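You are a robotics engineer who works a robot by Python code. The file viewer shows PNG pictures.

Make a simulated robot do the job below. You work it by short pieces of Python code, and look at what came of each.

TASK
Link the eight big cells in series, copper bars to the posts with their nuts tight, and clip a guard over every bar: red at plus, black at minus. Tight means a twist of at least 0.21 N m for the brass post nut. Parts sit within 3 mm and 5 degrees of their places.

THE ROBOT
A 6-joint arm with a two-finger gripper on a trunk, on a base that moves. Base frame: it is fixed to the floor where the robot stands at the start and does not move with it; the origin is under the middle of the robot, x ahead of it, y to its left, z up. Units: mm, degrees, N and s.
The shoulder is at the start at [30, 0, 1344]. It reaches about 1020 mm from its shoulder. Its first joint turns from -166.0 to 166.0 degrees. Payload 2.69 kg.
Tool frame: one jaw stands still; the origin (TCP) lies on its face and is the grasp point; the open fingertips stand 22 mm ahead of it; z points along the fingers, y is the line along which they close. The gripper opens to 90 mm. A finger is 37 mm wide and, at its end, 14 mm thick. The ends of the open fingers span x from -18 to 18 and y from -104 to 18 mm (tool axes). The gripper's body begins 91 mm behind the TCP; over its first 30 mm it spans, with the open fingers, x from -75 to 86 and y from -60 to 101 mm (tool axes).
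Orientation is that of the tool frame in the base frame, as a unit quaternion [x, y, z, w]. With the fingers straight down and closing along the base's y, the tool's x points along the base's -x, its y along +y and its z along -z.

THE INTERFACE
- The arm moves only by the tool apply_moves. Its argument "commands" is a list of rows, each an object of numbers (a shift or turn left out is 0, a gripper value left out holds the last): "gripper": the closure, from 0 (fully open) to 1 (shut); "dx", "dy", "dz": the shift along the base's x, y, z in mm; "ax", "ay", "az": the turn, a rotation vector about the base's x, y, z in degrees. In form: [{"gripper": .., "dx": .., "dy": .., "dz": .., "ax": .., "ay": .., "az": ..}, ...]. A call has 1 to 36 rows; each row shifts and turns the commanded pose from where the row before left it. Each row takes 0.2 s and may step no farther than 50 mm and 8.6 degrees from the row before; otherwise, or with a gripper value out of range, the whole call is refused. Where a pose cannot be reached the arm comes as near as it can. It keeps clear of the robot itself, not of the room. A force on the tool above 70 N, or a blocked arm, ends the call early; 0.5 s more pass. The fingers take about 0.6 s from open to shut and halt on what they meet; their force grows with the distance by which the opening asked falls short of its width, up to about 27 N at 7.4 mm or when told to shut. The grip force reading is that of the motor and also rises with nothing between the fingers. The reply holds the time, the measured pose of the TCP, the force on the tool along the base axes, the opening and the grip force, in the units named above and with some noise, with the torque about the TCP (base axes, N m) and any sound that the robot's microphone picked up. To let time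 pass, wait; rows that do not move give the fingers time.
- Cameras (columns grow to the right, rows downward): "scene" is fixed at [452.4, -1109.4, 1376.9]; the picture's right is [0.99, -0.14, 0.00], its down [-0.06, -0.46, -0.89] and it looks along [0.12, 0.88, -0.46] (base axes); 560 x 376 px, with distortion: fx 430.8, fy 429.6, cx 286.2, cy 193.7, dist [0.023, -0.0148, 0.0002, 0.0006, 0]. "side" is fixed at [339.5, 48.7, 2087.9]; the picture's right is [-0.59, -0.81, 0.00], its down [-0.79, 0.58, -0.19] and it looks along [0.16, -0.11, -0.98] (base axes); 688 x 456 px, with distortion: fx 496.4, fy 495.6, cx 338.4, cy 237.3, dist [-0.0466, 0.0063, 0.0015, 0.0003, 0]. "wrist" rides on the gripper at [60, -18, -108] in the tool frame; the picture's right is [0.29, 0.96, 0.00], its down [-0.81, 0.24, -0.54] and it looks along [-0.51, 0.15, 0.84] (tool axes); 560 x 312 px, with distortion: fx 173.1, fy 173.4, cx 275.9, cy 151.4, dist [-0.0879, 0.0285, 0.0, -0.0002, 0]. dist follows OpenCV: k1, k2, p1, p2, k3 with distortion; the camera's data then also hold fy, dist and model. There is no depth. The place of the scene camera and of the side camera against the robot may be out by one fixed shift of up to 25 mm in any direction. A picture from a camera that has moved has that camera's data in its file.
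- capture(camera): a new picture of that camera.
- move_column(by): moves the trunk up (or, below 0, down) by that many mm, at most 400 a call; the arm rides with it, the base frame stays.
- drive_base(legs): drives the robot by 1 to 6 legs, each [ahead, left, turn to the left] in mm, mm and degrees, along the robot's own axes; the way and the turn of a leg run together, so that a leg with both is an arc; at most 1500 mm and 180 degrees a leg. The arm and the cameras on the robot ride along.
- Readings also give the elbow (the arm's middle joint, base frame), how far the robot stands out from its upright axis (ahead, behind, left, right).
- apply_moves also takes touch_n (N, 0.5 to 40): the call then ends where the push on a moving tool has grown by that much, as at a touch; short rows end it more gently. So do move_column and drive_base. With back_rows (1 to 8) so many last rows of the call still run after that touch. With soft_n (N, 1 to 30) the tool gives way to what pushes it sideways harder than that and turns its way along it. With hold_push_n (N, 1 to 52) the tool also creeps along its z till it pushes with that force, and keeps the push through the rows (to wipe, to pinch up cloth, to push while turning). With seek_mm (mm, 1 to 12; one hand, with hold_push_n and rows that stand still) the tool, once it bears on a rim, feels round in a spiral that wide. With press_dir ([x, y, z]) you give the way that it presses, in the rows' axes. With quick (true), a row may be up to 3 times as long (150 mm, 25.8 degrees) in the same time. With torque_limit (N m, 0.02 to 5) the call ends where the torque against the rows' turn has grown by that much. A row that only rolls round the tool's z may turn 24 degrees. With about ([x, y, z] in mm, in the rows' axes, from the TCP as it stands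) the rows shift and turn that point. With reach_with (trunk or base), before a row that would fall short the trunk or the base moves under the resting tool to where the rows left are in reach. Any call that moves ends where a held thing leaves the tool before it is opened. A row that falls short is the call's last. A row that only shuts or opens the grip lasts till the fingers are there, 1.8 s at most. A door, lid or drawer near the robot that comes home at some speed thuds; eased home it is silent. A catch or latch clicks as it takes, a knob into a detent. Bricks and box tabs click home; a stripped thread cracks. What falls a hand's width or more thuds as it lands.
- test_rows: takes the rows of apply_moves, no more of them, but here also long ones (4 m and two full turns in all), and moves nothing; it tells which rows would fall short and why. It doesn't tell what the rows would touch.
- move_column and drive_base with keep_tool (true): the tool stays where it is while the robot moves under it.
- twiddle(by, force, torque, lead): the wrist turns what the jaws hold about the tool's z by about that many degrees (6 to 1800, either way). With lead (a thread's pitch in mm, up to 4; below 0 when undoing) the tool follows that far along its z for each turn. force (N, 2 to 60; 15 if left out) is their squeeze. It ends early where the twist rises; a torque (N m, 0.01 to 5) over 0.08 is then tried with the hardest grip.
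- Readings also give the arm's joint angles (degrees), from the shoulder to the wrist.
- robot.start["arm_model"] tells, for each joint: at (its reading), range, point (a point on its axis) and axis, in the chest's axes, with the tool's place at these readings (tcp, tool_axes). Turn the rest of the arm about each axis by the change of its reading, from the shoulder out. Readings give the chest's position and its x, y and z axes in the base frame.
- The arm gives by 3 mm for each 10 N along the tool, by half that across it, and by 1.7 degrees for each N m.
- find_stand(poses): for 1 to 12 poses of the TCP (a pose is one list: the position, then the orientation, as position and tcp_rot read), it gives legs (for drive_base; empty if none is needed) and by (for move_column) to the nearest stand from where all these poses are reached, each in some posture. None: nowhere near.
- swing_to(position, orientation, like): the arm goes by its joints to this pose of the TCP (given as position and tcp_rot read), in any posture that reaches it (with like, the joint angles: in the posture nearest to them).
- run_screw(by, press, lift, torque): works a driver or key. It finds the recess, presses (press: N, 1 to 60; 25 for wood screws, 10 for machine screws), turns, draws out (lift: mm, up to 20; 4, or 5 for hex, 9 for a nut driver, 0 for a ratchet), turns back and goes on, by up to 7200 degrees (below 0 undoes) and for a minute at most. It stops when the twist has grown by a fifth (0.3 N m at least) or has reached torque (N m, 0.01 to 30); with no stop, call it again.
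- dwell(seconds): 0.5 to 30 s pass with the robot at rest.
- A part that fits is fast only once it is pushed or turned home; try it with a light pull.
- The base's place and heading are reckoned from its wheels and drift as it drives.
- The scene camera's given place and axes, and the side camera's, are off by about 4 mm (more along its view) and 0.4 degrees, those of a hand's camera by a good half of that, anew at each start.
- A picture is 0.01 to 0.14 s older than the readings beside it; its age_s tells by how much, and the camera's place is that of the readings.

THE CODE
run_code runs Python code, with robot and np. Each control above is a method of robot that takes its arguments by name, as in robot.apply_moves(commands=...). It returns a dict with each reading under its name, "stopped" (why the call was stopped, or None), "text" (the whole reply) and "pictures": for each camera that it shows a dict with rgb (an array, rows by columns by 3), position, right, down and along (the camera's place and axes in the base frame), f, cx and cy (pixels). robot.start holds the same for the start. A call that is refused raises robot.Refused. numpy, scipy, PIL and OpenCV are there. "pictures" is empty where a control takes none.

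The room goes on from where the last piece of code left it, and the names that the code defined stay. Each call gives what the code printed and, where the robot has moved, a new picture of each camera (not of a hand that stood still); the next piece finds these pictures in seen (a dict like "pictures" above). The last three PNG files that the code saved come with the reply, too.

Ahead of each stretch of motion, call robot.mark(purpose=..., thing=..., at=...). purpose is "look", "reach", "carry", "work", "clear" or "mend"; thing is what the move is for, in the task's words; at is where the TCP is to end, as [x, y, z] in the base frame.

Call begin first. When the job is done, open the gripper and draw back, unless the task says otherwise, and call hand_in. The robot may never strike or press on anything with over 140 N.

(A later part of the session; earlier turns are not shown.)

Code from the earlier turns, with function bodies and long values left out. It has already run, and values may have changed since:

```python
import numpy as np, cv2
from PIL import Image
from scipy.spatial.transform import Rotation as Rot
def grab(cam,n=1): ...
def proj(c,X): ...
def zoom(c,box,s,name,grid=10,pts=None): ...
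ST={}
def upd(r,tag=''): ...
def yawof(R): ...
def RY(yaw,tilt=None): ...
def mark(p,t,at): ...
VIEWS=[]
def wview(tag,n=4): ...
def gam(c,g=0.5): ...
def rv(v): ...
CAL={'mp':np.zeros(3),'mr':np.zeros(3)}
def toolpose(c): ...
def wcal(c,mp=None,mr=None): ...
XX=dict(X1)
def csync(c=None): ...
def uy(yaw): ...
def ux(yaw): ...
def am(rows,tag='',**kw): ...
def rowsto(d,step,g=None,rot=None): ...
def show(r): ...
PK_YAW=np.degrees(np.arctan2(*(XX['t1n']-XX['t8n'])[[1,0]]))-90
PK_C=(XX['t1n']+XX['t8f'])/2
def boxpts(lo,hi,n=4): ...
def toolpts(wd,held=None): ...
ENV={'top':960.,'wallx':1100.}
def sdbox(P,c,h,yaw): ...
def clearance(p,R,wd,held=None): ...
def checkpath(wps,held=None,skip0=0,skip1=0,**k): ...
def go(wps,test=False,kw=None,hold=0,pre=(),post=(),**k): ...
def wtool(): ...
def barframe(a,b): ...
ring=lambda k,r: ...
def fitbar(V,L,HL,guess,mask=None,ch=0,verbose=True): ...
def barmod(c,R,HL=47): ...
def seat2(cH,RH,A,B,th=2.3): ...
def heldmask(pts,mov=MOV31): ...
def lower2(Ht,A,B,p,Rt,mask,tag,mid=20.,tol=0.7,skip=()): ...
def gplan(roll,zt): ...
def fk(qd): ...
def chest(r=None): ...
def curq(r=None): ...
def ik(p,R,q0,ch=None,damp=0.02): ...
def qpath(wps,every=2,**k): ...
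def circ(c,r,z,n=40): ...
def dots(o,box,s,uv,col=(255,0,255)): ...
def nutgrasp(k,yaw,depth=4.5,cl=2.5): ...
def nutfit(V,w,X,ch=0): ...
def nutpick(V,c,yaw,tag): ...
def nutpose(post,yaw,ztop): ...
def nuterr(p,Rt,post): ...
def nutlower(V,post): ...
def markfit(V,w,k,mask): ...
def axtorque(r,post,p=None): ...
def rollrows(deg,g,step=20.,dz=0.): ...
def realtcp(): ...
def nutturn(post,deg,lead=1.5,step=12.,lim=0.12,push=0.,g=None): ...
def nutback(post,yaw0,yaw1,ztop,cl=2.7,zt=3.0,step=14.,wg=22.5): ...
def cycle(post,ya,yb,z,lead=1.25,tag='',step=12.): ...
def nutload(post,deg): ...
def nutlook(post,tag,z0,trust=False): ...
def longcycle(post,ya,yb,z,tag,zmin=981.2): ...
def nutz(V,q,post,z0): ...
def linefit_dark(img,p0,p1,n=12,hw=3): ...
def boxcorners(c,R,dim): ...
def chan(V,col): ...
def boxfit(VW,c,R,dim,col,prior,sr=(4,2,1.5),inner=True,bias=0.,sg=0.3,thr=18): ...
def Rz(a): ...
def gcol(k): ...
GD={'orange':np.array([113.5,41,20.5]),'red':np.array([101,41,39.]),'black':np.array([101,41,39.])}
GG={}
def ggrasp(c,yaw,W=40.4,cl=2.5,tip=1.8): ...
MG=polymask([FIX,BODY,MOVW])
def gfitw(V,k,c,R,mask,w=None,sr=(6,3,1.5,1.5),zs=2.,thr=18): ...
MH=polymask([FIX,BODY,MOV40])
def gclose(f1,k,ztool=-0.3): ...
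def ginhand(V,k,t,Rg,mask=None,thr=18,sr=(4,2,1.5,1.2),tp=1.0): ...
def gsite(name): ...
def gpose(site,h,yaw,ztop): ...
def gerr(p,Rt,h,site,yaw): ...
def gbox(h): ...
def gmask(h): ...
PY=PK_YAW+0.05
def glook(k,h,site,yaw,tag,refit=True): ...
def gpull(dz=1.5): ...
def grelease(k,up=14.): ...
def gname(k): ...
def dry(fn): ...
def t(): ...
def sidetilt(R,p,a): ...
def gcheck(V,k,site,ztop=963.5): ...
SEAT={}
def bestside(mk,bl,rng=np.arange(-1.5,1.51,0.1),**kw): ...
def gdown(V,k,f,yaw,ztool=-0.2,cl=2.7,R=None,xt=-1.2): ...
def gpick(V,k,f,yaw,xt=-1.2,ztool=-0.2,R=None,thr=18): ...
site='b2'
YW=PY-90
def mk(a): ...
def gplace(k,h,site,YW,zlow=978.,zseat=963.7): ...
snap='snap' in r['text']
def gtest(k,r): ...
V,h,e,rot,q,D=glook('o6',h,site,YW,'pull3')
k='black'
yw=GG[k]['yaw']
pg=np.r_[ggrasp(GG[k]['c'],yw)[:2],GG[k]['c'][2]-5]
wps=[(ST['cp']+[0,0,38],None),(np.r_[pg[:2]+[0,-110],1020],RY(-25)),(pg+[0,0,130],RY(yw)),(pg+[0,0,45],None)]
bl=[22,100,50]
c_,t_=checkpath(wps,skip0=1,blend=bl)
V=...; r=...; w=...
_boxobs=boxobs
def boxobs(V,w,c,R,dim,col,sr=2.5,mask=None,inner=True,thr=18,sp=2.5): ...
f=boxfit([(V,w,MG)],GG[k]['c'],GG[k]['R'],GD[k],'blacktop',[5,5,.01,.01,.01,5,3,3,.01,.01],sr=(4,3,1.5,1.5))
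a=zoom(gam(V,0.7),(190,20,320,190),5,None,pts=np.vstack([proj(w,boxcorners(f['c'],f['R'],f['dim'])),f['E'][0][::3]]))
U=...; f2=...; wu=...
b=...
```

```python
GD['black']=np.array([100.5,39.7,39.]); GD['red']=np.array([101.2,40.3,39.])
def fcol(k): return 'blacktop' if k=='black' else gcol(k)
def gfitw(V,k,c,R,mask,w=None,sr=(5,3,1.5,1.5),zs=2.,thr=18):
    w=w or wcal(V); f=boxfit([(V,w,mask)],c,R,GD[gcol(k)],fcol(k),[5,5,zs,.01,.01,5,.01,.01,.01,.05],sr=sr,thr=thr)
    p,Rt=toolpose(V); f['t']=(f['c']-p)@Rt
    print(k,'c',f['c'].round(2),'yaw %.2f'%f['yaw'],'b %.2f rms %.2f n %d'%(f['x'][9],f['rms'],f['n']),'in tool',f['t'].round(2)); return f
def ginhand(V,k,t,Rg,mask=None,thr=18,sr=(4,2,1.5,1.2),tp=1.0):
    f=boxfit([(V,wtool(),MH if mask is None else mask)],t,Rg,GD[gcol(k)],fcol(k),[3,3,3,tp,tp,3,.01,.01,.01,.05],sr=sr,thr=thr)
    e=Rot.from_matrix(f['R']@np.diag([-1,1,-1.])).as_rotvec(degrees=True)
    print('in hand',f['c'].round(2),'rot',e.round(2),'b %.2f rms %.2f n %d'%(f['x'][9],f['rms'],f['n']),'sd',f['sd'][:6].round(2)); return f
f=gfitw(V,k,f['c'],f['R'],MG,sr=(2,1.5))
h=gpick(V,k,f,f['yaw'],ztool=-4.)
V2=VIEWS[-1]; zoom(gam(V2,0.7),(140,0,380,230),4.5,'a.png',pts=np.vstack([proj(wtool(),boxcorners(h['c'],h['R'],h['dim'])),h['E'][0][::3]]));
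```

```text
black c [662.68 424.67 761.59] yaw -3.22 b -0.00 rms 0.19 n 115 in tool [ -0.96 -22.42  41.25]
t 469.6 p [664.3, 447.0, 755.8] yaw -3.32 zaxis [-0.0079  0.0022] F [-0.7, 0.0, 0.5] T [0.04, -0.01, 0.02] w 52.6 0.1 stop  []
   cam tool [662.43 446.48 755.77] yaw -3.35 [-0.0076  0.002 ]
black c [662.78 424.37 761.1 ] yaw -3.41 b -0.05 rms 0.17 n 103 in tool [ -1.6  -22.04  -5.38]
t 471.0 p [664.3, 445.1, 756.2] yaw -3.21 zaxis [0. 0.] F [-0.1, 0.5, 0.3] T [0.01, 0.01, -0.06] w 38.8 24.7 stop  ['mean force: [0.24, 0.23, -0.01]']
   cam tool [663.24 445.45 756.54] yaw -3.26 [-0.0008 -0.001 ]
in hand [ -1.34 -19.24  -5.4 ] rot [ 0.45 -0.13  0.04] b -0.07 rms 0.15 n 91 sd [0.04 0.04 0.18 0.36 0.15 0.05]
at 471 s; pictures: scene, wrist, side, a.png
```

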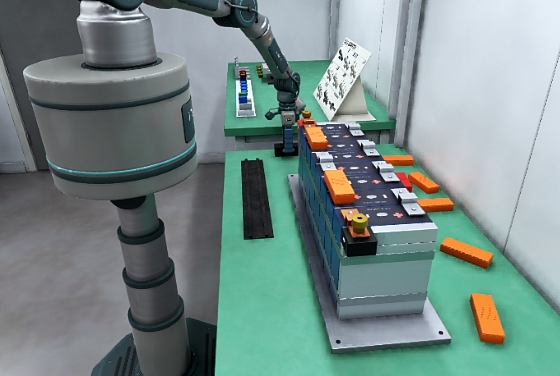

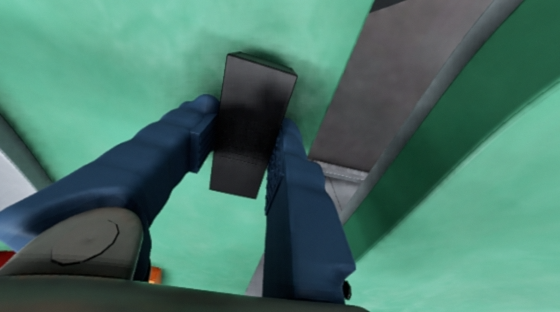

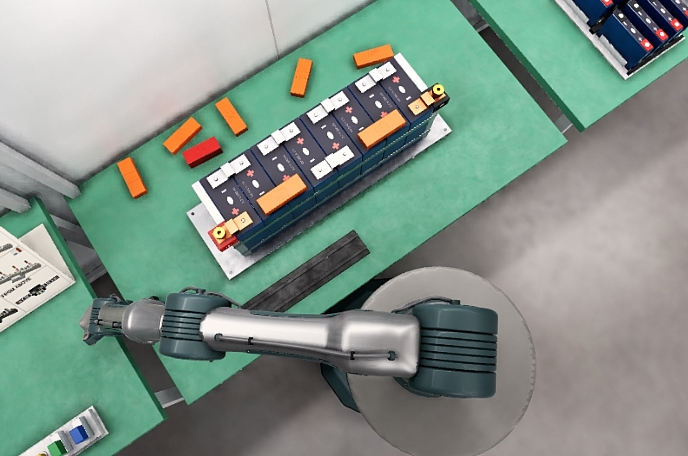

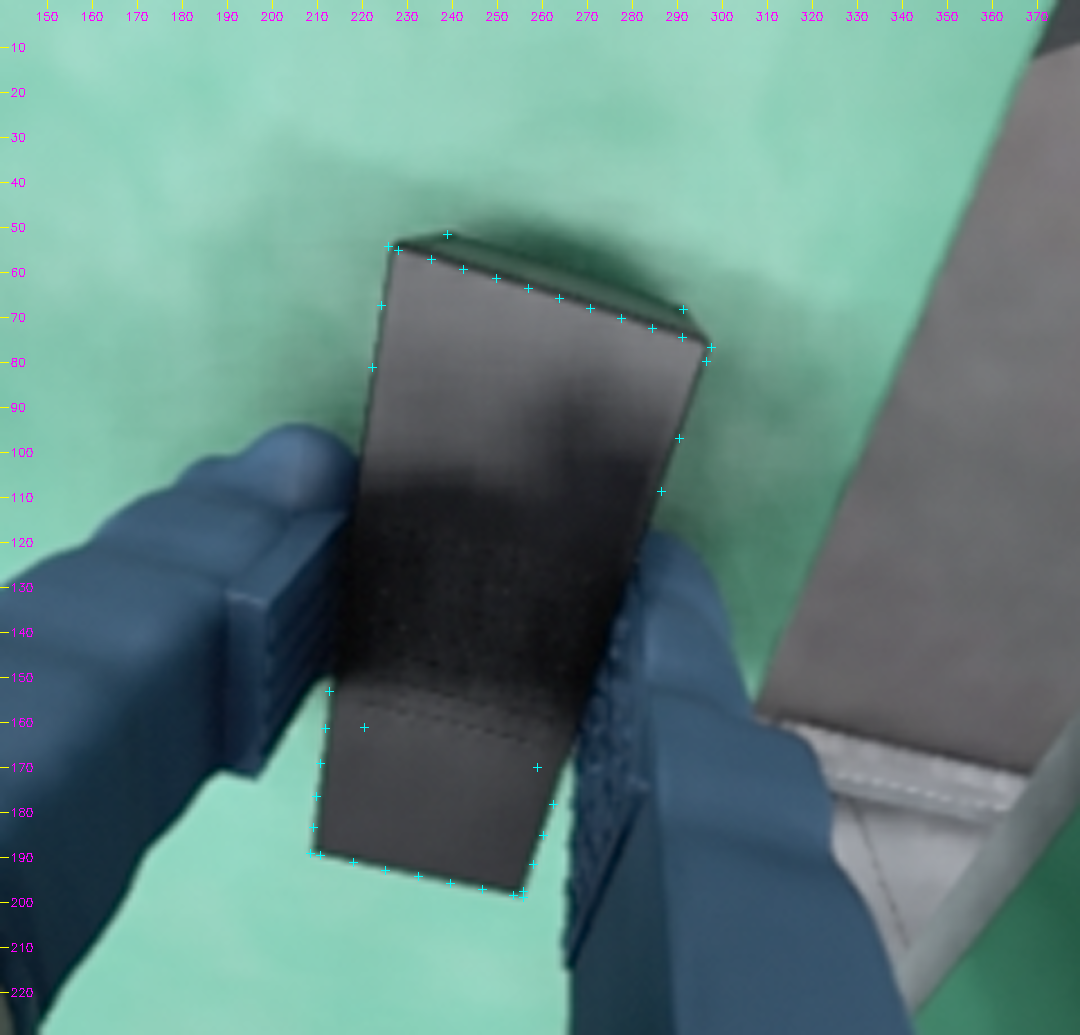

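```python
site='PB'; YW=PY-90
pt,Rp=gpose(site,h,YW,1023); print(pt,yawof(Rp))
wps=[(ST['cp']+[0,0,130],None),(np.array([625,250,1040.]),RY(-45)),(np.array([620,-250,1045.]),Rp),(pt+[0,0,18],None),(pt,None)]
bl=[90,120,90,14]
ENV['top']=965.
c_,t_=checkpath(wps,held=gbox(h),skip1=2,blend=bl,v=40,acc=12); qpath(wps,every=5,blend=bl,v=40,acc=12)
if c_>8 and 'every row' in t_:
    mark('carry','black guard',pt-[0,0,42])
    r=go(wps,blend=bl,v=40,acc=12,hold=1)
    V,h,e,rot,q,D=glook(k,h,site,YW,'hover',refit=False)
    zoom(gam(V,0.7),(100,0,460,260),3.5,'a.png',pts=np.vstack([proj(q,[XX[j] for j in D]),h['E'][0][::3]]))
```

```text
[ 682.55994147 -444.64002186 1017.75644056] -91.66336468633824
path 31 {'pack': (37.3, 11), 'posts': (20.9, 11), 'wall': (322.6, 28), 'drum': (166.3, 18)} ['every row is in reach']
0 [663. 445. 764.] [-49.  96.  43.  -0.  41.  52.] 0.0
5 [655. 405. 913.] [-47.  71.  76.  -0.  34.  57.] 0.0
10 [ 630.  248. 1020.] [-37.  48. 109.  -0.  23.  79.] 0.0
15 [ 623.   56. 1042.] [-16.  39. 126.   0.  14.  79.] 0.0
20 [ 621. -138. 1044.] [ 11.  38. 128.   1.  13.  69.] 0.0
25 [ 646. -329. 1041.] [ 33.  45. 111.   1.  24.  58.] 0.0
30 [ 683. -445. 1018.] [40. 55. 90.  1. 34. 51.] 0.0
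max step [5.5 6.2 8.  0.2 3.7 6.2] min|pitch| 12.1 last [40. 55. 90.  1. 34. 51.]
t 478.1 p [682.2, -446.4, 1017.3] yaw -91.94 zaxis [0.0114 0.0055] F [-0.1, 1.4, -0.9] T [-0.02, -0.02, 0.03] w 38.8 24.4 stop  []
   rows 32 err [-0.4 -1.8 -0.5] [ 0.2  -0.2  -0.28]
pnp [ 681.71 -442.81 1017.36] yaw -91.95 [0.013  0.0036] e [ 0.88  0.89 -0.13] [-0.    0.    0.02] rms 0.04 m7 v8 x8
guard rim - site [-0.68  1.99] top z 1022.51 rot needed [-0.09  0.29  0.29]
at 478 s; pictures: scene, wrist, side, a.png
```

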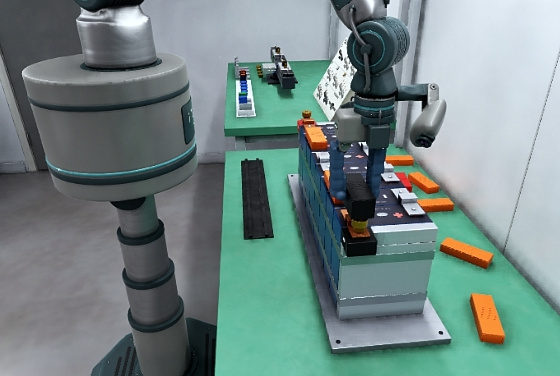

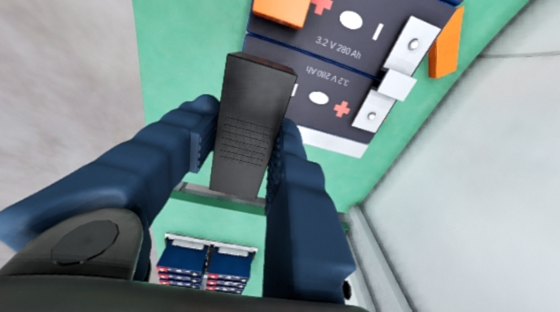

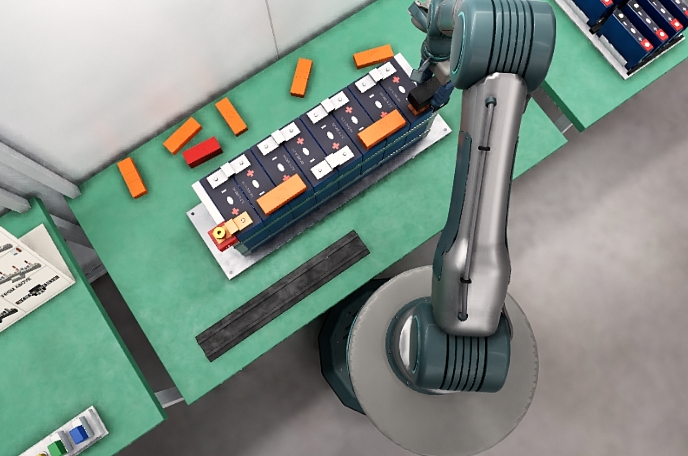

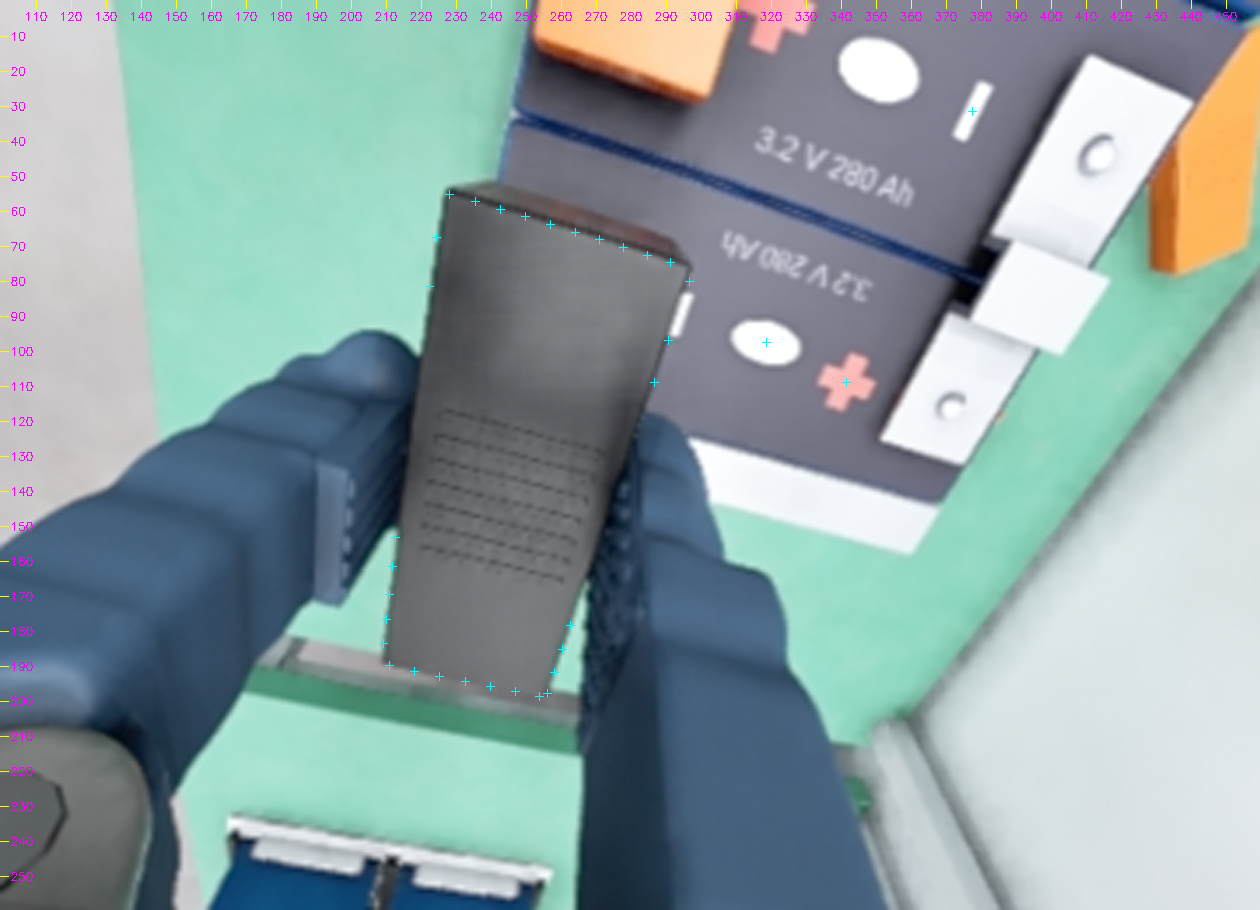

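```python
def levelh(h):
    e=Rot.from_matrix(h['R']@np.diag([-1,1,-1.])).as_rotvec(degrees=True); h=dict(h); h['R']=rv(np.radians([e[0]*0.2,e[1],e[2]]))@np.diag([-1,1,-1.]); return h
def gplace(k,h,site,YW,zlow=977.,zseat=963.5,refit=True,first=None):
    if first is None:
        V,h,e,rot,q,D=glook(k,h,site,YW,'hover',refit); assert len(D)>=2 and np.abs(e[:2]).max()<6
    h=levelh(h); e,rot=gerr(ST['cp'],ST['cR'].as_matrix(),h,site,YW)
    rot=np.where(np.abs(rot)>[0.5,0.5,0.3],rot,0); b=ST['cR'].apply(h['c']+[0,0,h['dim'][2]]); sh=Rot.from_rotvec(rot,degrees=True).apply(b)-b
    dz=zlow-e[2]; d1=max(dz,-8)
    r=am(rowsto([-e[0]-sh[0],-e[1]-sh[1],d1],6,rot=rot)+(rowsto([0,0,dz-d1],5) if dz<d1 else []),touch_n=5)
    V,h,e,rot,q,D=glook(k,h,site,YW,'low',False); assert not r['stopped'] and len(D)>=2 and np.abs(e[:2]).max()<2.5
    r=am(rowsto([-e[0]*.8,-e[1]*.8,-2.5],3)+rowsto([0,0,zseat-4-e[2]+2.5],1.7),touch_n=8); snap='snap' in r['text']; ok=False
    if snap: ok,r=gtest(k,r)
    V,h,e,rot,q,D=glook(k,h,site,YW,'seated',False)
    zoom(V,(100,0,460,260),3.5,'a.png',pts=np.vstack([proj(q,[XX[j] for j in D]),h['E'][0][::3]]))
    print('snap',snap,'holds',ok); return ok,h,r
ok,h,r=gplace(k,h,site,YW,zlow=994.,zseat=980.5,refit=False,first=True)
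```

```text
guard rim - site [-0.43  1.98] top z 1022.51 rot needed [-0.08  0.65  0.29]
t 479.9 p [683.9, -447.4, 989.1] yaw -91.78 zaxis [0.0029 0.0056] F [0.0, 0.6, 0.8] T [0.01, -0.02, -0.02] w 38.8 24.4 stop  []
   cam tool [ 682.14 -446.75  988.67] yaw -92.01 [0.0024 0.0078]
pnp [ 683.23 -444.78  988.63] yaw -91.94 [0.0022 0.0076] e [ 1.08  1.97 -0.04] [-0.01  0.01  0.07] rms 0.06 m7 v8 x8
guard rim - site [0.71 0.13] top z 993.98 rot needed [-0.31  0.03  0.27]
t 482.6 p [683.2, -448.4, 975.3] yaw -91.94 zaxis [0.0015 0.007 ] F [-0.5, -0.2, 2.4] T [0.01, 0.05, 0.01] w 38.8 24.6 stop stopped in row 10: the force on the tool changed by as much as was asked; the commanded pose now lies on the r ['heard: snap']
   cam tool [ 680.63 -446.59  976.92] yaw -91.87 [0.0019 0.0052]
t 483.5 p [683.2, -448.4, 975.4] yaw -91.94 zaxis [0.0015 0.007 ] F [-0.1, -1.0, -4.3] T [-0.03, 0.05, -0.01] w 38.8 24.1 stop  ['mean force: [-0.89, -0.54, -3.39]']
   cam tool [ 680.66 -446.6   976.92] yaw -91.87 [0.0021 0.0051]
PULL [-0.89, -0.54, -3.39] holds
pnp [ 682.43 -444.55  975.46] yaw -91.91 [0.0019 0.0056] e [ 1.77  2.04 -1.46] [ 0.02  0.01 -0.04] rms 0.06 m7 v8 x8
guard rim - site [-0.09  0.28] top z 980.82 rot needed [-0.19  0.01  0.25]
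snap True holds True
at 484 s; pictures: scene, wrist, side, a.png
```

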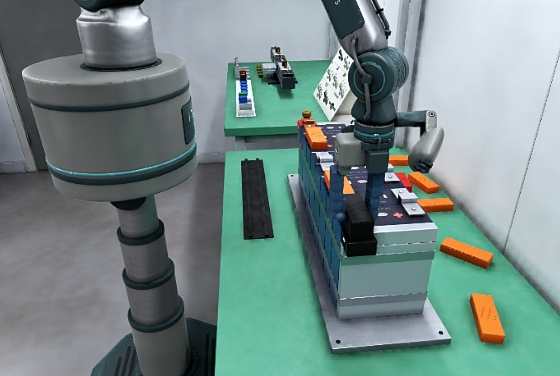

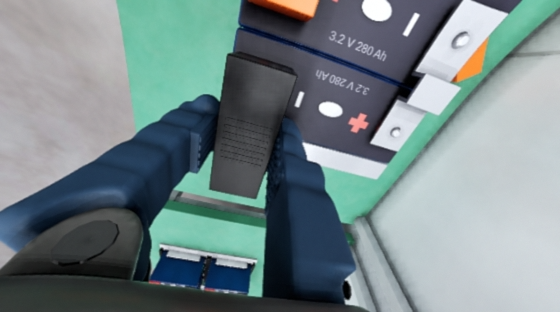

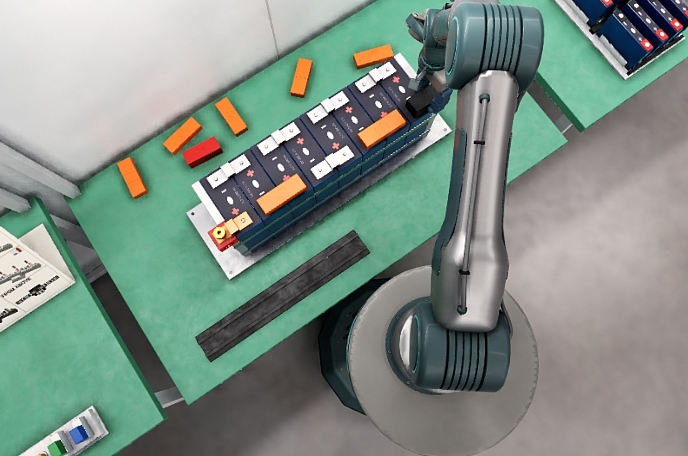

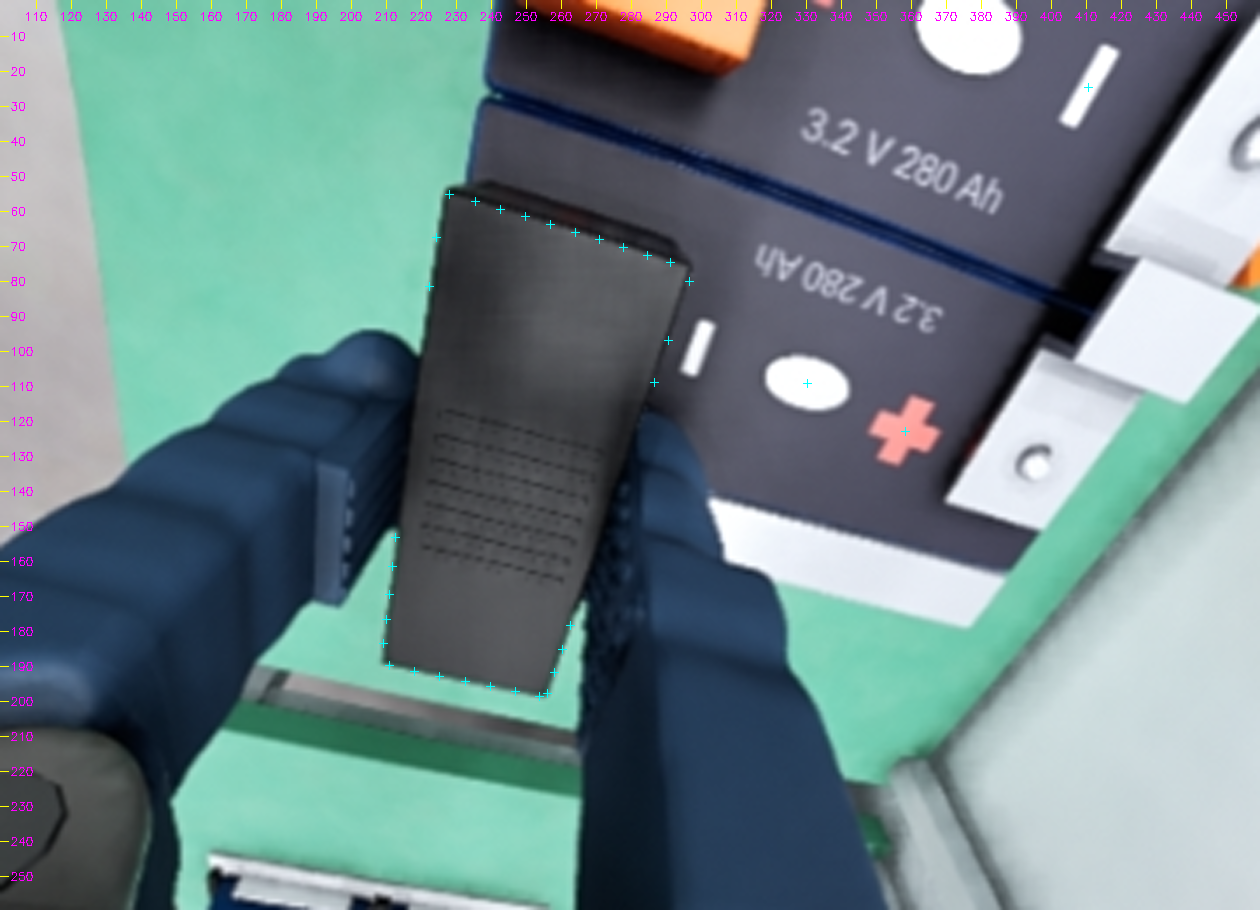

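```python
def qat(p,R,b,dz):
    ch=(np.array([b[0]+3.5,b[1],1343.+dz]),np.eye(3)); s=ch[0]+[29,-3,0]; j1=-np.degrees(np.arctan2(p[1]-s[1],p[0]-s[0]))
    q,e=ik(p,R,np.array([j1,70,70,0,35,((-j1-yawof(R))+180)%360-180]),ch=ch,damp=0.002); return q,e
PICK={'o5':[71.1,-108.9],'o4':[-48.5,131.5],'o3':[-2.2],'red':[82.4,-97.6],'o2':[100.4],'o1':[-7.8]}
for b,dz in(((305,-300),-90),((305,-200),-90),((305,-100),-100),((305,120),-90),((305,180),-100),((290,150),-100)):
    print('stand',b,dz)
    s=''
    for k,ys in PICK.items():
        for y in ys:
            pg=np.r_[ggrasp(GG[k]['c'],y)[:2],GG[k]['c'][2]+(1 if k!='red' else -5)]; q,e=qat(pg,RY(y),b,dz); s+=' %s(%d) j3=%d%s;'%(k,y,q[2],'' if e<0.5 else ' short %d'%e)
    print(s); s=''
    for st in('b7','b5','b3','b1','b4','PR'):
        for y in(-91.7,88.3):
            p=np.r_[gsite(st)[:2]+19.2*uy(y)[:2],1010 if st!='PR' else 1035]; q,e=qat(p,RY(y),b,dz); q2,e2=qat(p-[0,0,50],RY(y),b,dz); s+=' %s(%d) j3=%d j5=%d/%d%s;'%(st,y,q[2],q[4],q2[4],'' if e<0.5 else ' short %d'%e)
    print(s)
fs=robot.find_stand(poses=[[float(v) for v in np.r_[np.r_[ggrasp(GG[k]['c'],PICK[k][0])[:2],745],RY(PICK[k][0]).as_quat()]] for k in('o5','o4')]); print(fs['text'] if fs else fs)
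fs=robot.find_stand(poses=[[float(v) for v in np.r_[np.r_[ggrasp(GG[k]['c'],PICK[k][0])[:2],745],RY(PICK[k][0]).as_quat()]] for k in('o1','o2','o3','red')]); print(fs['text'] if fs else fs)
```

```text
stand (305, -300) -90
 o5(71) j3=75; o5(-108) j3=63; o4(-48) j3=51; o4(131) j3=63; o3(-2) j3=11 short 1; red(82) j3=33; red(-97) j3=11 short 7; o2(100) j3=11 short 27; o1(-7) j3=11 short 90;
 b7(-91) j3=116 j5=27/22; b7(88) j3=123 j5=23/17; b5(-91) j3=116 j5=27/22; b5(88) j3=123 j5=24/17; b3(-91) j3=108 j5=32/27; b3(88) j3=114 j5=28/23; b1(-91) j3=92 j5=41/36; b1(88) j3=99 j5=37/32; b4(-91) j3=133 j5=17/10; b4(88) j3=139 j5=14/6; PR(-91) j3=101 j5=38/33; PR(88) j3=106 j5=36/30;
stand (305, -200) -90
 o5(71) j3=65; o5(-108) j3=49; o4(-48) j3=50; o4(131) j3=61; o3(-2) j3=40; red(82) j3=56; red(-97) j3=38; o2(100) j3=11 short 9; o1(-7) j3=11 short 56;
 b7(-91) j3=111 j5=30/25; b7(88) j3=118 j5=26/20; b5(-91) j3=117 j5=27/21; b5(88) j3=123 j5=23/17; b3(-91) j3=114 j5=29/23; b3(88) j3=121 j5=25/19; b1(-91) j3=103 j5=34/30; b1(88) j3=110 j5=31/26; b4(-91) j3=137 j5=15/7; b4(88) j3=143 j5=11/3; PR(-91) j3=115 j5=31/25; PR(88) j3=120 j5=28/22;
stand (305, -100) -100
 o5(71) j3=48; o5(-108) j3=13; o4(-48) j3=44; o4(131) j3=54; o3(-2) j3=50; red(82) j3=68; red(-97) j3=55; o2(100) j3=31; o1(-7) j3=11 short 29;
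 b7(-91) j3=103 j5=36/31; b7(88) j3=109 j5=32/27; b5(-91) j3=113 j5=30/25; b5(88) j3=120 j5=26/20; b3(-91) j3=116 j5=29/23; b3(88) j3=123 j5=25/19; b1(-91) j3=111 j5=31/26; b1(88) j3=118 j5=28/22; b4(-91) j3=137 j5=17/9; b4(88) j3=143 j5=13/5; PR(-91) j3=126 j5=27/20; PR(88) j3=131 j5=24/17;
stand (305, 120) -90
 o5(71) j3=11 short 43; o5(-108) j3=11 short 62; o4(-48) j3=11 short 20; o4(131) j3=11 short 15; o3(-2) j3=43; red(82) j3=73; red(-97) j3=61; o2(100) j3=44; o1(-7) j3=26;
 b7(-91) j3=69 j5=53/49; b7(88) j3=77 j5=49/45; b5(-91) j3=93 j5=40/36; b5(88) j3=100 j5=36/32; b3(-91) j3=107 j5=32/27; b3(88) j3=114 j5=28/23; b1(-91) j3=114 j5=28/23; b1(88) j3=121 j5=24/18; b4(-91) j3=121 j5=25/19; b4(88) j3=126 j5=22/15; PR(-91) j3=136 j5=20/12; PR(88) j3=142 j5=16/7;
stand (305, 180) -100
 o5(71) j3=11 short 63; o5(-108) j3=11 short 84; o4(-48) j3=11 short 32; o4(131) j3=11 short 27; o3(-2) j3=36; red(82) j3=73; red(-97) j3=60; o2(100) j3=43; o1(-7) j3=38;
 b7(-91) j3=53 j5=62/58; b7(88) j3=63 j5=57/53; b5(-91) j3=84 j5=46/41; b5(88) j3=91 j5=42/38; b3(-91) j3=102 j5=36/31; b3(88) j3=109 j5=33/27; b1(-91) j3=112 j5=31/25; b1(88) j3=119 j5=27/21; b4(-91) j3=114 j5=30/24; b4(88) j3=119 j5=27/21; PR(-91) j3=135 j5=22/14; PR(88) j3=141 j5=18/10;
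stand (290, 150) -100
 o5(71) j3=11 short 56; o5(-108) j3=11 short 77; o4(-48) j3=11 short 30; o4(131) j3=11 short 25; o3(-2) j3=32; red(82) j3=70; red(-97) j3=56; o2(100) j3=37; o1(-7) j3=21;
 b7(-91) j3=58 j5=59/56; b7(88) j3=67 j5=55/51; b5(-91) j3=86 j5=45/40; b5(88) j3=93 j5=41/36; b3(-91) j3=102 j5=36/31; b3(88) j3=109 j5=32/27; b1(-91) j3=110 j5=32/26; b1(88) j3=118 j5=28/22; b4(-91) j3=115 j5=29/23; b4(88) j3=121 j5=26/20; PR(-91) j3=133 j5=23/15; PR(88) j3=140 j5=19/11;
legs: None
by: None
legs: [[150.0, 225.0, 0.0]]
by: -100.0
at 484 s; pictures: scene, wrist, side
```

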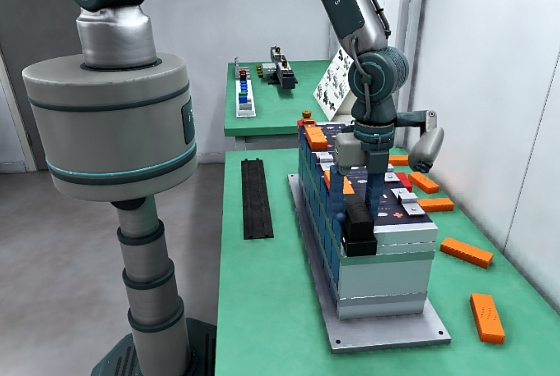

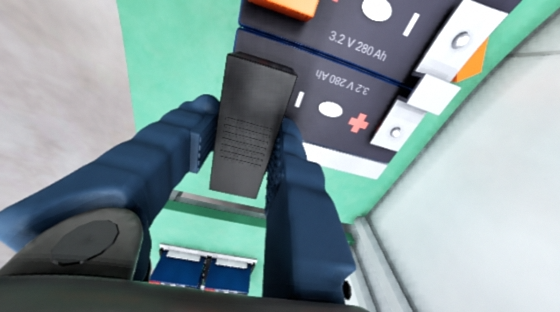

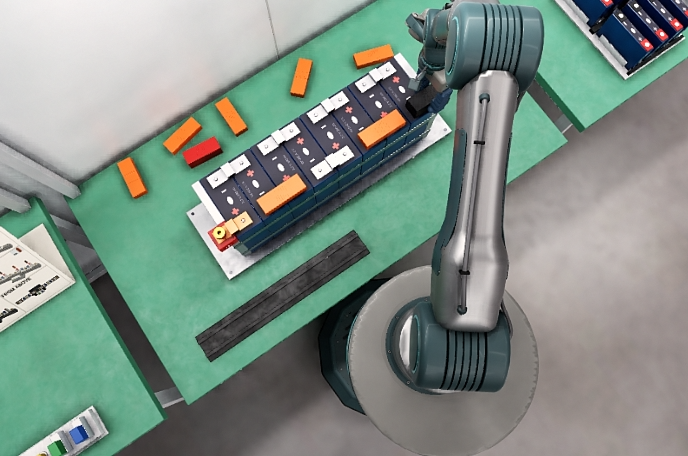

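```python
PICK={'o5':(-108.9,0),'o4':(131.5,0),'o3':(-2.2,14),'red':(82.4,0),'o2':(100.4,0),'o1':(-7.8,24)}
ENV['wallx']=1119.
def gpg(k):
    y,o=PICK[k]; return np.r_[(ggrasp(GG[k]['c'],y)-o*ux(y))[:2],745 if k!='red' else 757]
for k,(y,o) in PICK.items(): print(k,gpg(k).round(1),{a:round(float(b),1) for a,b in clearance(gpg(k),RY(y),50).items()})
for ks in(('o5',),('o4',),('o3',),('o5','o4'),('o5','o4','o3'),('red','o2','o1'),('o2',)):
    fs=robot.find_stand(poses=[[float(v) for v in np.r_[gpg(k),RY(PICK[k][0]).as_quat()]] for k in ks]); print(ks,fs['text'].replace('\n',' '))
S=grab('side',4); C=grab('scene',4); P=ST['cp']+ST['cR'].apply(boxpts((-82,50,-170),(10,105,-91),2)); P2=ST['cp']+ST['cR'].apply(boxpts((30,-38,-135),(88,5,-90),2))
zoom(C,(310,50,470,230),6,'a.png',pts=proj(CAL['scene'],np.vstack([P,P2])))
zoom(S,(380,0,520,130),7,'b.png',pts=proj(CAL['side'],np.vstack([P,P2])));
```

```text
o5 [ 954.9 -509.3  745. ] {'pack': 70.6, 'posts': 192.2, 'wall': 47.1, 'drum': 623.5}
o4 [ 988.  -303.2  745. ] {'pack': 36.5, 'posts': 217.7, 'wall': 34.9, 'drum': 520.0}
o3 [1011.5  -31.2  745. ] {'pack': 96.0, 'posts': 262.6, 'wall': 23.5, 'drum': 542.0}
red [955.2  76.7 757. ] {'pack': 19.2, 'posts': 150.0, 'wall': 89.6, 'drum': 485.1}
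o2 [1038.3   89.4  745. ] {'pack': 89.1, 'posts': 213.6, 'wall': 6.4, 'drum': 566.9}
o1 [1018.5  303.5  745. ] {'pack': 169.7, 'posts': 244.1, 'wall': 15.7, 'drum': 621.2}
('o5',) legs: [[75.0, -375.0, 0.0]] by: -100.0
('o4',) legs: None by: None
('o3',) legs: [[150.0, 75.0, 0.0]] by: -100.0
('o5', 'o4') legs: None by: None
('o5', 'o4', 'o3') legs: None by: None
('red', 'o2', 'o1') legs: [[150.0, 150.0, 0.0]] by: -100.0
('o2',) legs: [[150.0, 75.0, 0.0]] by: -100.0
at 484 s; pictures: scene, wrist, side, a.png, b.png
```

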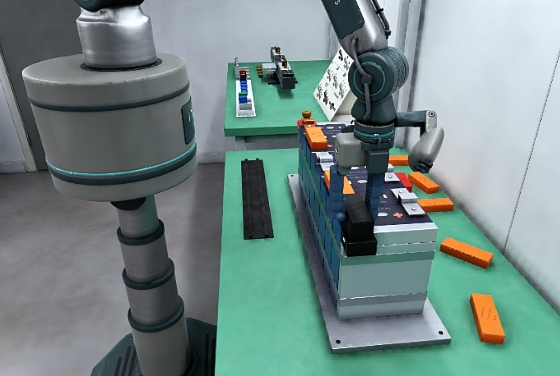

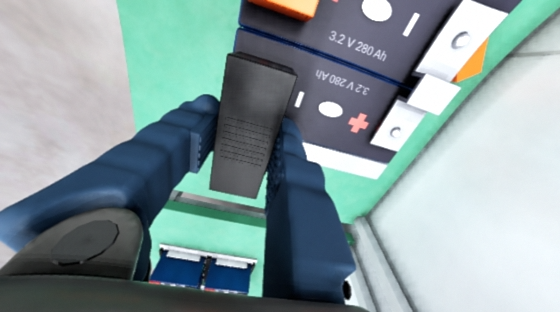

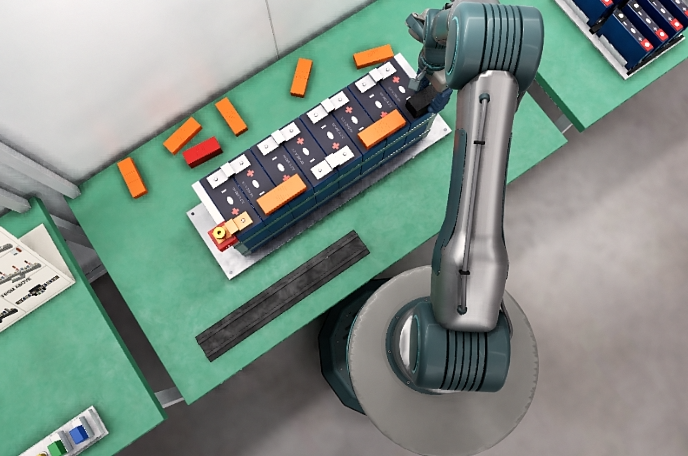

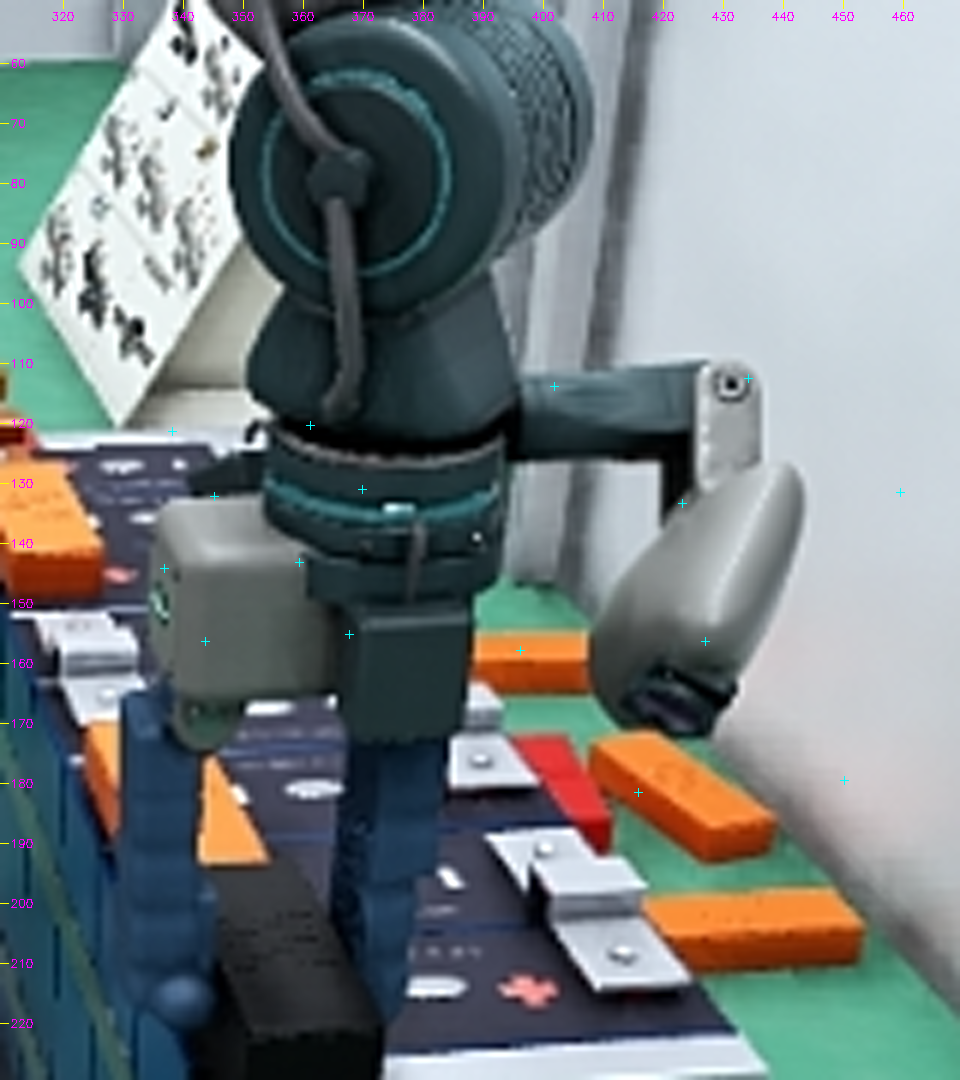

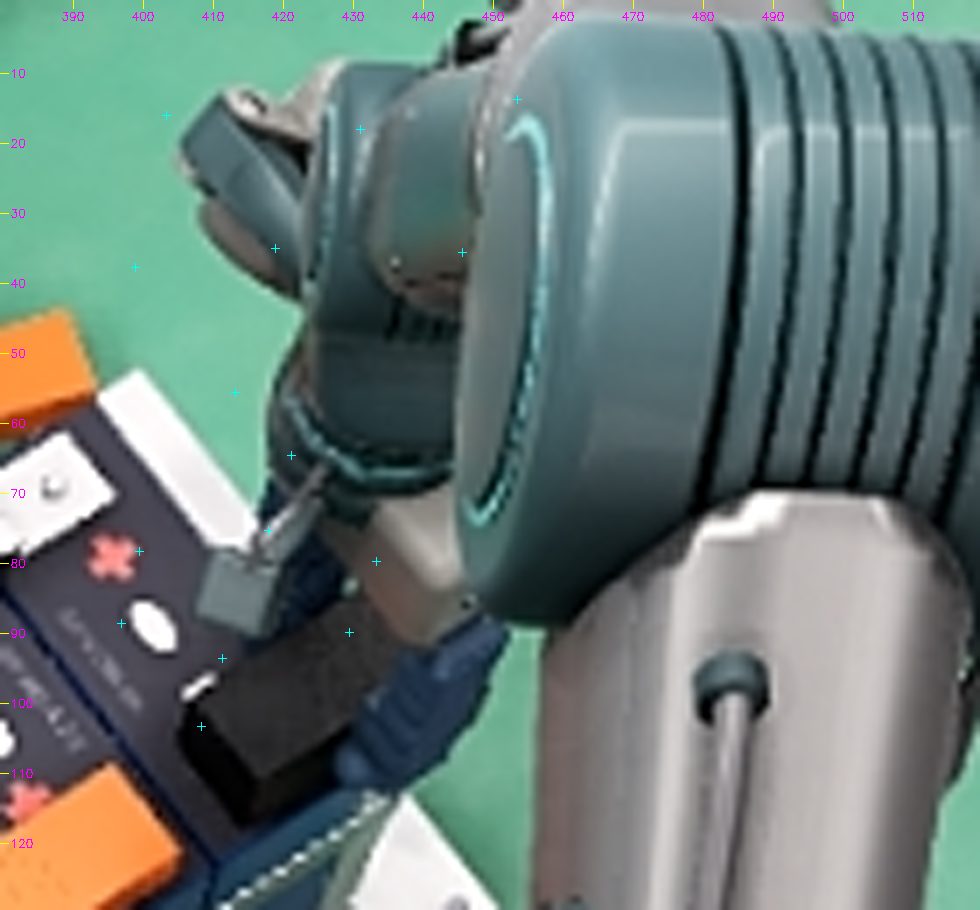

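```python
r=grelease('black'); V=wview('after black'); csync(V)
r=go([(ST['cp']+[0,0,30],None),(ST['cp']+[12,0,58],RY(-100))],blend=[20])
print(r['text'][-300:])
mark('reach','orange guard',gpg('o5'))
r=upd(robot.drive_base(legs=[[112.,-142.,0.]])); print(r['text'])
```

```text
t 484.9 p [686.1, -447.3, 990.7] yaw -91.94 zaxis [0.0015 0.007 ] F [0.0, 0.0, -0.2] T [0.0, 0.03, -0.05] w 52.8 0.1 stop  []
t 486.3 p [698.3, -448.5, 1048.8] yaw -99.82 zaxis [-0.0002 -0.0028] F [-0.1, 0.6, -0.7] T [-0.02, -0.01, -0.01] w 52.8 0.0 stop  []
   rows 5 err [ 1.4 -3.1  0. ] [-0.16  0.01  0.18]
low a turn about the tool's z of: [110.0, -230.0]
trunk travel left (down, up): [-413.0, 127.0]
robot x, y, heading: [188.3, -57.8, -0.0]
stands out: [618.0, 270.0, 270.0, 495.0]
chest position: [191.8, -62.2, 1343.3]
chest axes: [[1.0, -0.001, -0.0031], [0.001, 1.0, 0.0022], [0.0031, -0.0022, 1.0]]
t: 488.4
position: [813.0, -592.0, 1049.2]
tcp_rot: [0.765, 0.645, -0.001, 0.001]
wrist_force: [-0.1, 0.0, -0.2]
wrist_torque: [-0.02, 0.01, 0.01]
grip_width: 52.8
gripper_force: 0.0
joint angles: [38.9, 53.0, 0.0, 88.3, 0.0, 38.4, 60.8]
elbow: [599.0, -421.7, 1557.9]
trunk travel left (down, up): [-413.0, 127.0]
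robot x, y, heading: [300.8, -205.6, 0.2]
stands out: [618.0, 270.0, 270.0, 495.0]
chest position: [307.1, -205.4, 1344.2]
chest axes: [[1.0, -0.0006, -0.003], [0.0006, 1.0, 0.0021], [0.003, -0.0021, 1.0]]
at 488 s; pictures: scene, wrist, side
```

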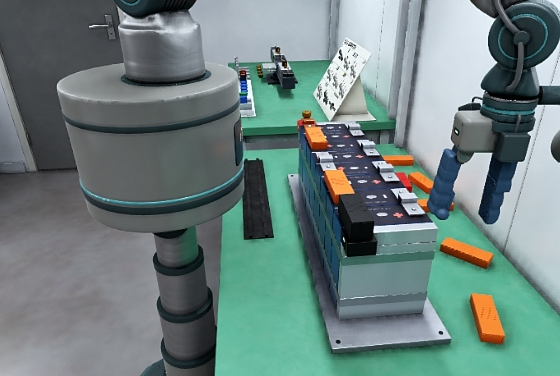

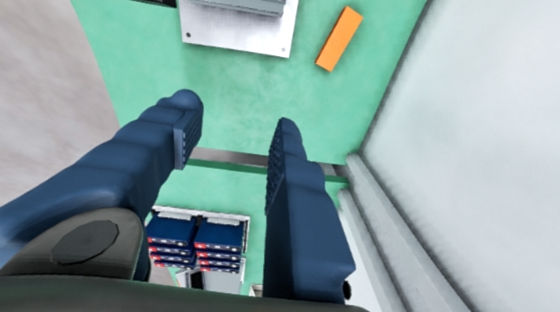

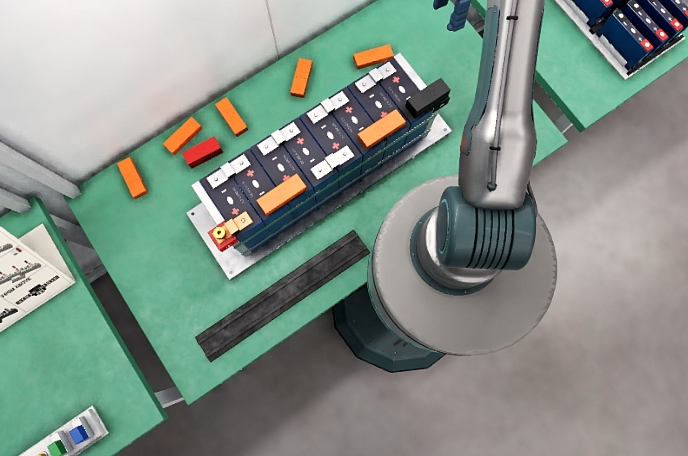

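```python
C=grab('scene',4); th=np.linspace(0,2*np.pi,48); b=np.array([301.,-205.6])
pts=np.vstack([np.c_[b[0]+rr*np.cos(th),b[1]+rr*np.sin(th),0*th+z] for rr,z in((185,1193),(185,900),(175,873))])
zoom(C,(40,50,270,290),4,'a.png',grid=20,pts=proj(CAL['scene'],pts))
V=wview('after drive'); w=wcal(V)
f=boxfit([(V,w,MG)],GG['o5']['c']+[0,0,1],GG['o5']['R'],GD['orange'],'orange',[15,15,.01,.01,.01,5,.01,.01,.01,.05],sr=(6,3,1.5,1.5)); print(f['c']-GG['o5']['c'],f['yaw']-GG['o5']['yaw'],f['rms'],f['n'])
zoom(V,(160,0,440,120),4,'b.png',pts=f['E'][0][::2]);
```

```text
[-0.03793711 -2.59694604  1.00012475] -0.02551215680982466 0.17113317650781526 63
at 488 s; pictures: a.png, b.png
```

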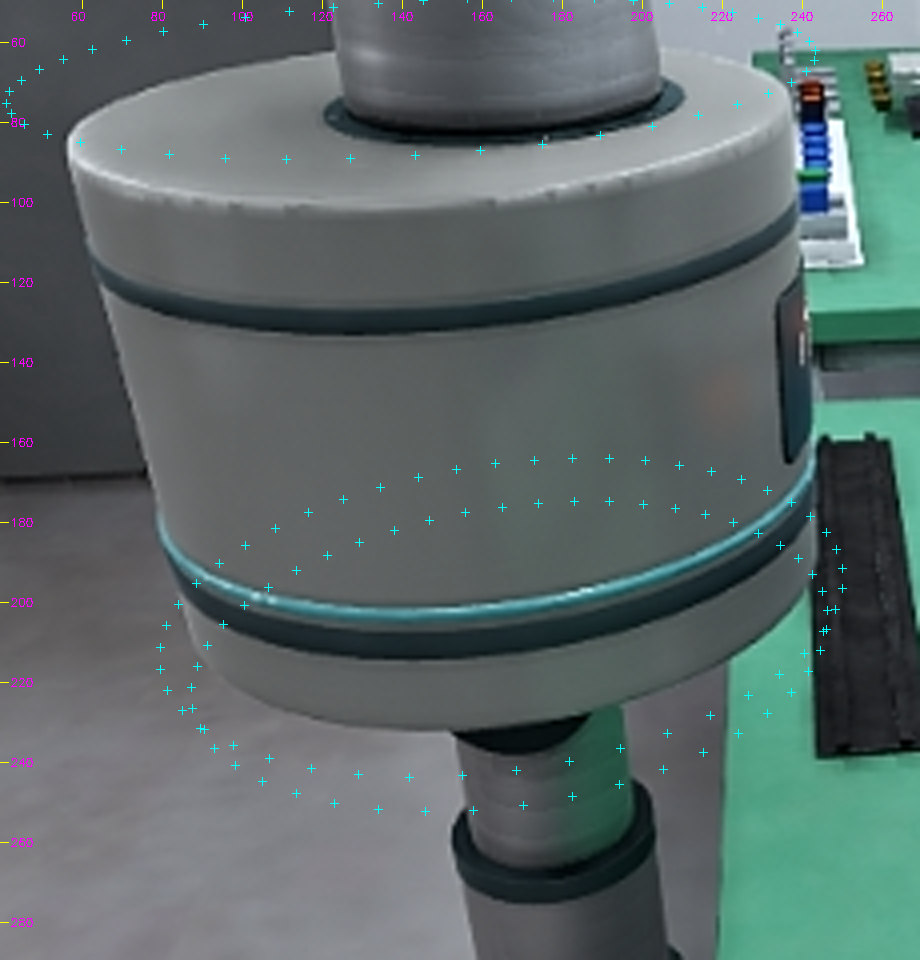

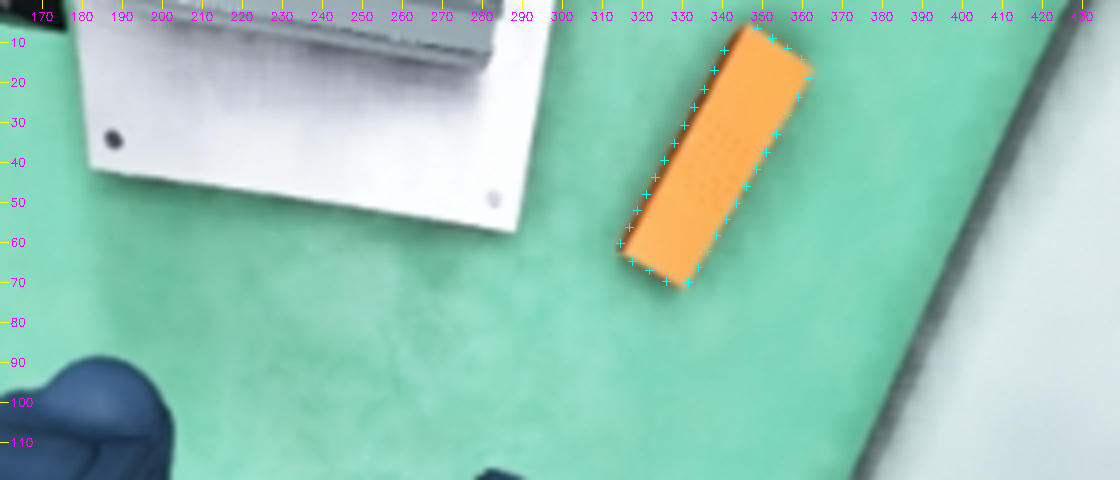

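```python
r=upd(robot.move_column(by=-110.)); show(r); csync(); print(r['chest position'],ST['cp'])
def clearance(p,R,wd,held=None):
    P=p+R.apply(toolpts(wd,held)); P0=P-ENV.get('off',np.zeros(3))
    o={'pack':sdbox(P0,np.r_[PK_C[:2],(ENV['top']+720)/2],np.array([89,308,(ENV['top']-720)/2]),PK_YAW).min()}
    o['posts']=min(sdbox(P0,np.r_[gsite(k)[:2],(982+900)/2],np.array([26,56,41.]),PK_YAW).min() for k in('PB','PR'))
    o['wall']=(ENV['wallx']+0.029*P0[:,1]-P0[:,0]).min()
    ch=np.array(ST['r']['chest position']); m=(P[:,2]>ch[2]-450)&(P[:,2]<ch[2]-160)
    o['drum']=(np.linalg.norm(P[m,:2]-ch[:2],axis=1)-180).min() if m.any() else 999
    return o
k='o5'; yw=PICK[k][0]; pg=gpg(k)
wps=[(pg+[-8,-10,150],RY(yw)),(pg+[0,0,42],None)]
c_,t_=checkpath(wps,blend=[80]); qpath(wps,every=3,blend=[80])
if c_>8 and 'every row' in t_:
    r=go(wps,blend=[80],hold=1); V=wview('pre '+k); f=gfitw(V,k,GG[k]['c']+[0,-2,1],GG[k]['R'],MG)
    zoom(V,(140,0,380,230),4.5,'a.png',pts=f['E'][0][::3])
```

```text
t 490.3 p [812.5, -592.3, 939.0] yaw -99.73 zaxis [-0.0002 -0.0028] F [0.4, -0.4, -0.1] T [0.03, -0.01, 0.01] w 52.8 0.1 stop  []
[305.9, -205.4, 1233.7] [ 811.81030195 -591.50447017  940.53789661]
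path 9 {'pack': (35.1, 3), 'posts': (81.2, 0), 'wall': (46.0, 8), 'drum': (384.7, 0)} ['every row is in reach']
0 [ 819. -588.  938.] [38. 53. 88. -0. 39. 62.] 0.0
3 [ 901. -544.  908.] [31. 61. 76. -0. 43. 75.] 0.0
6 [ 953. -512.  817.] [26. 75. 61. -0. 43. 83.] 0.0
8 [ 955. -509.  787.] [26. 79. 58. -0. 43. 83.] 0.0
max step [2.8 5.  5.7 0.3 1.9 5.3] min|pitch| 38.6 last [26. 79. 58. -0. 43. 83.]
t 492.6 p [955.4, -508.3, 785.4] yaw -108.96 zaxis [0.0016 0.0012] F [-0.2, -0.9, 0.2] T [0.0, -0.01, -0.01] w 52.8 0.0 stop  []
   rows 10 err [ 0.5  1.  -1.6] [ 0.07 -0.09 -0.06]
o5 c [ 933.81 -503.92  744.03] yaw 71.24 b 0.10 rms 0.11 n 113 in tool [ -4.49 -20.32  41.32]
at 493 s; pictures: scene, wrist, side, a.png
```

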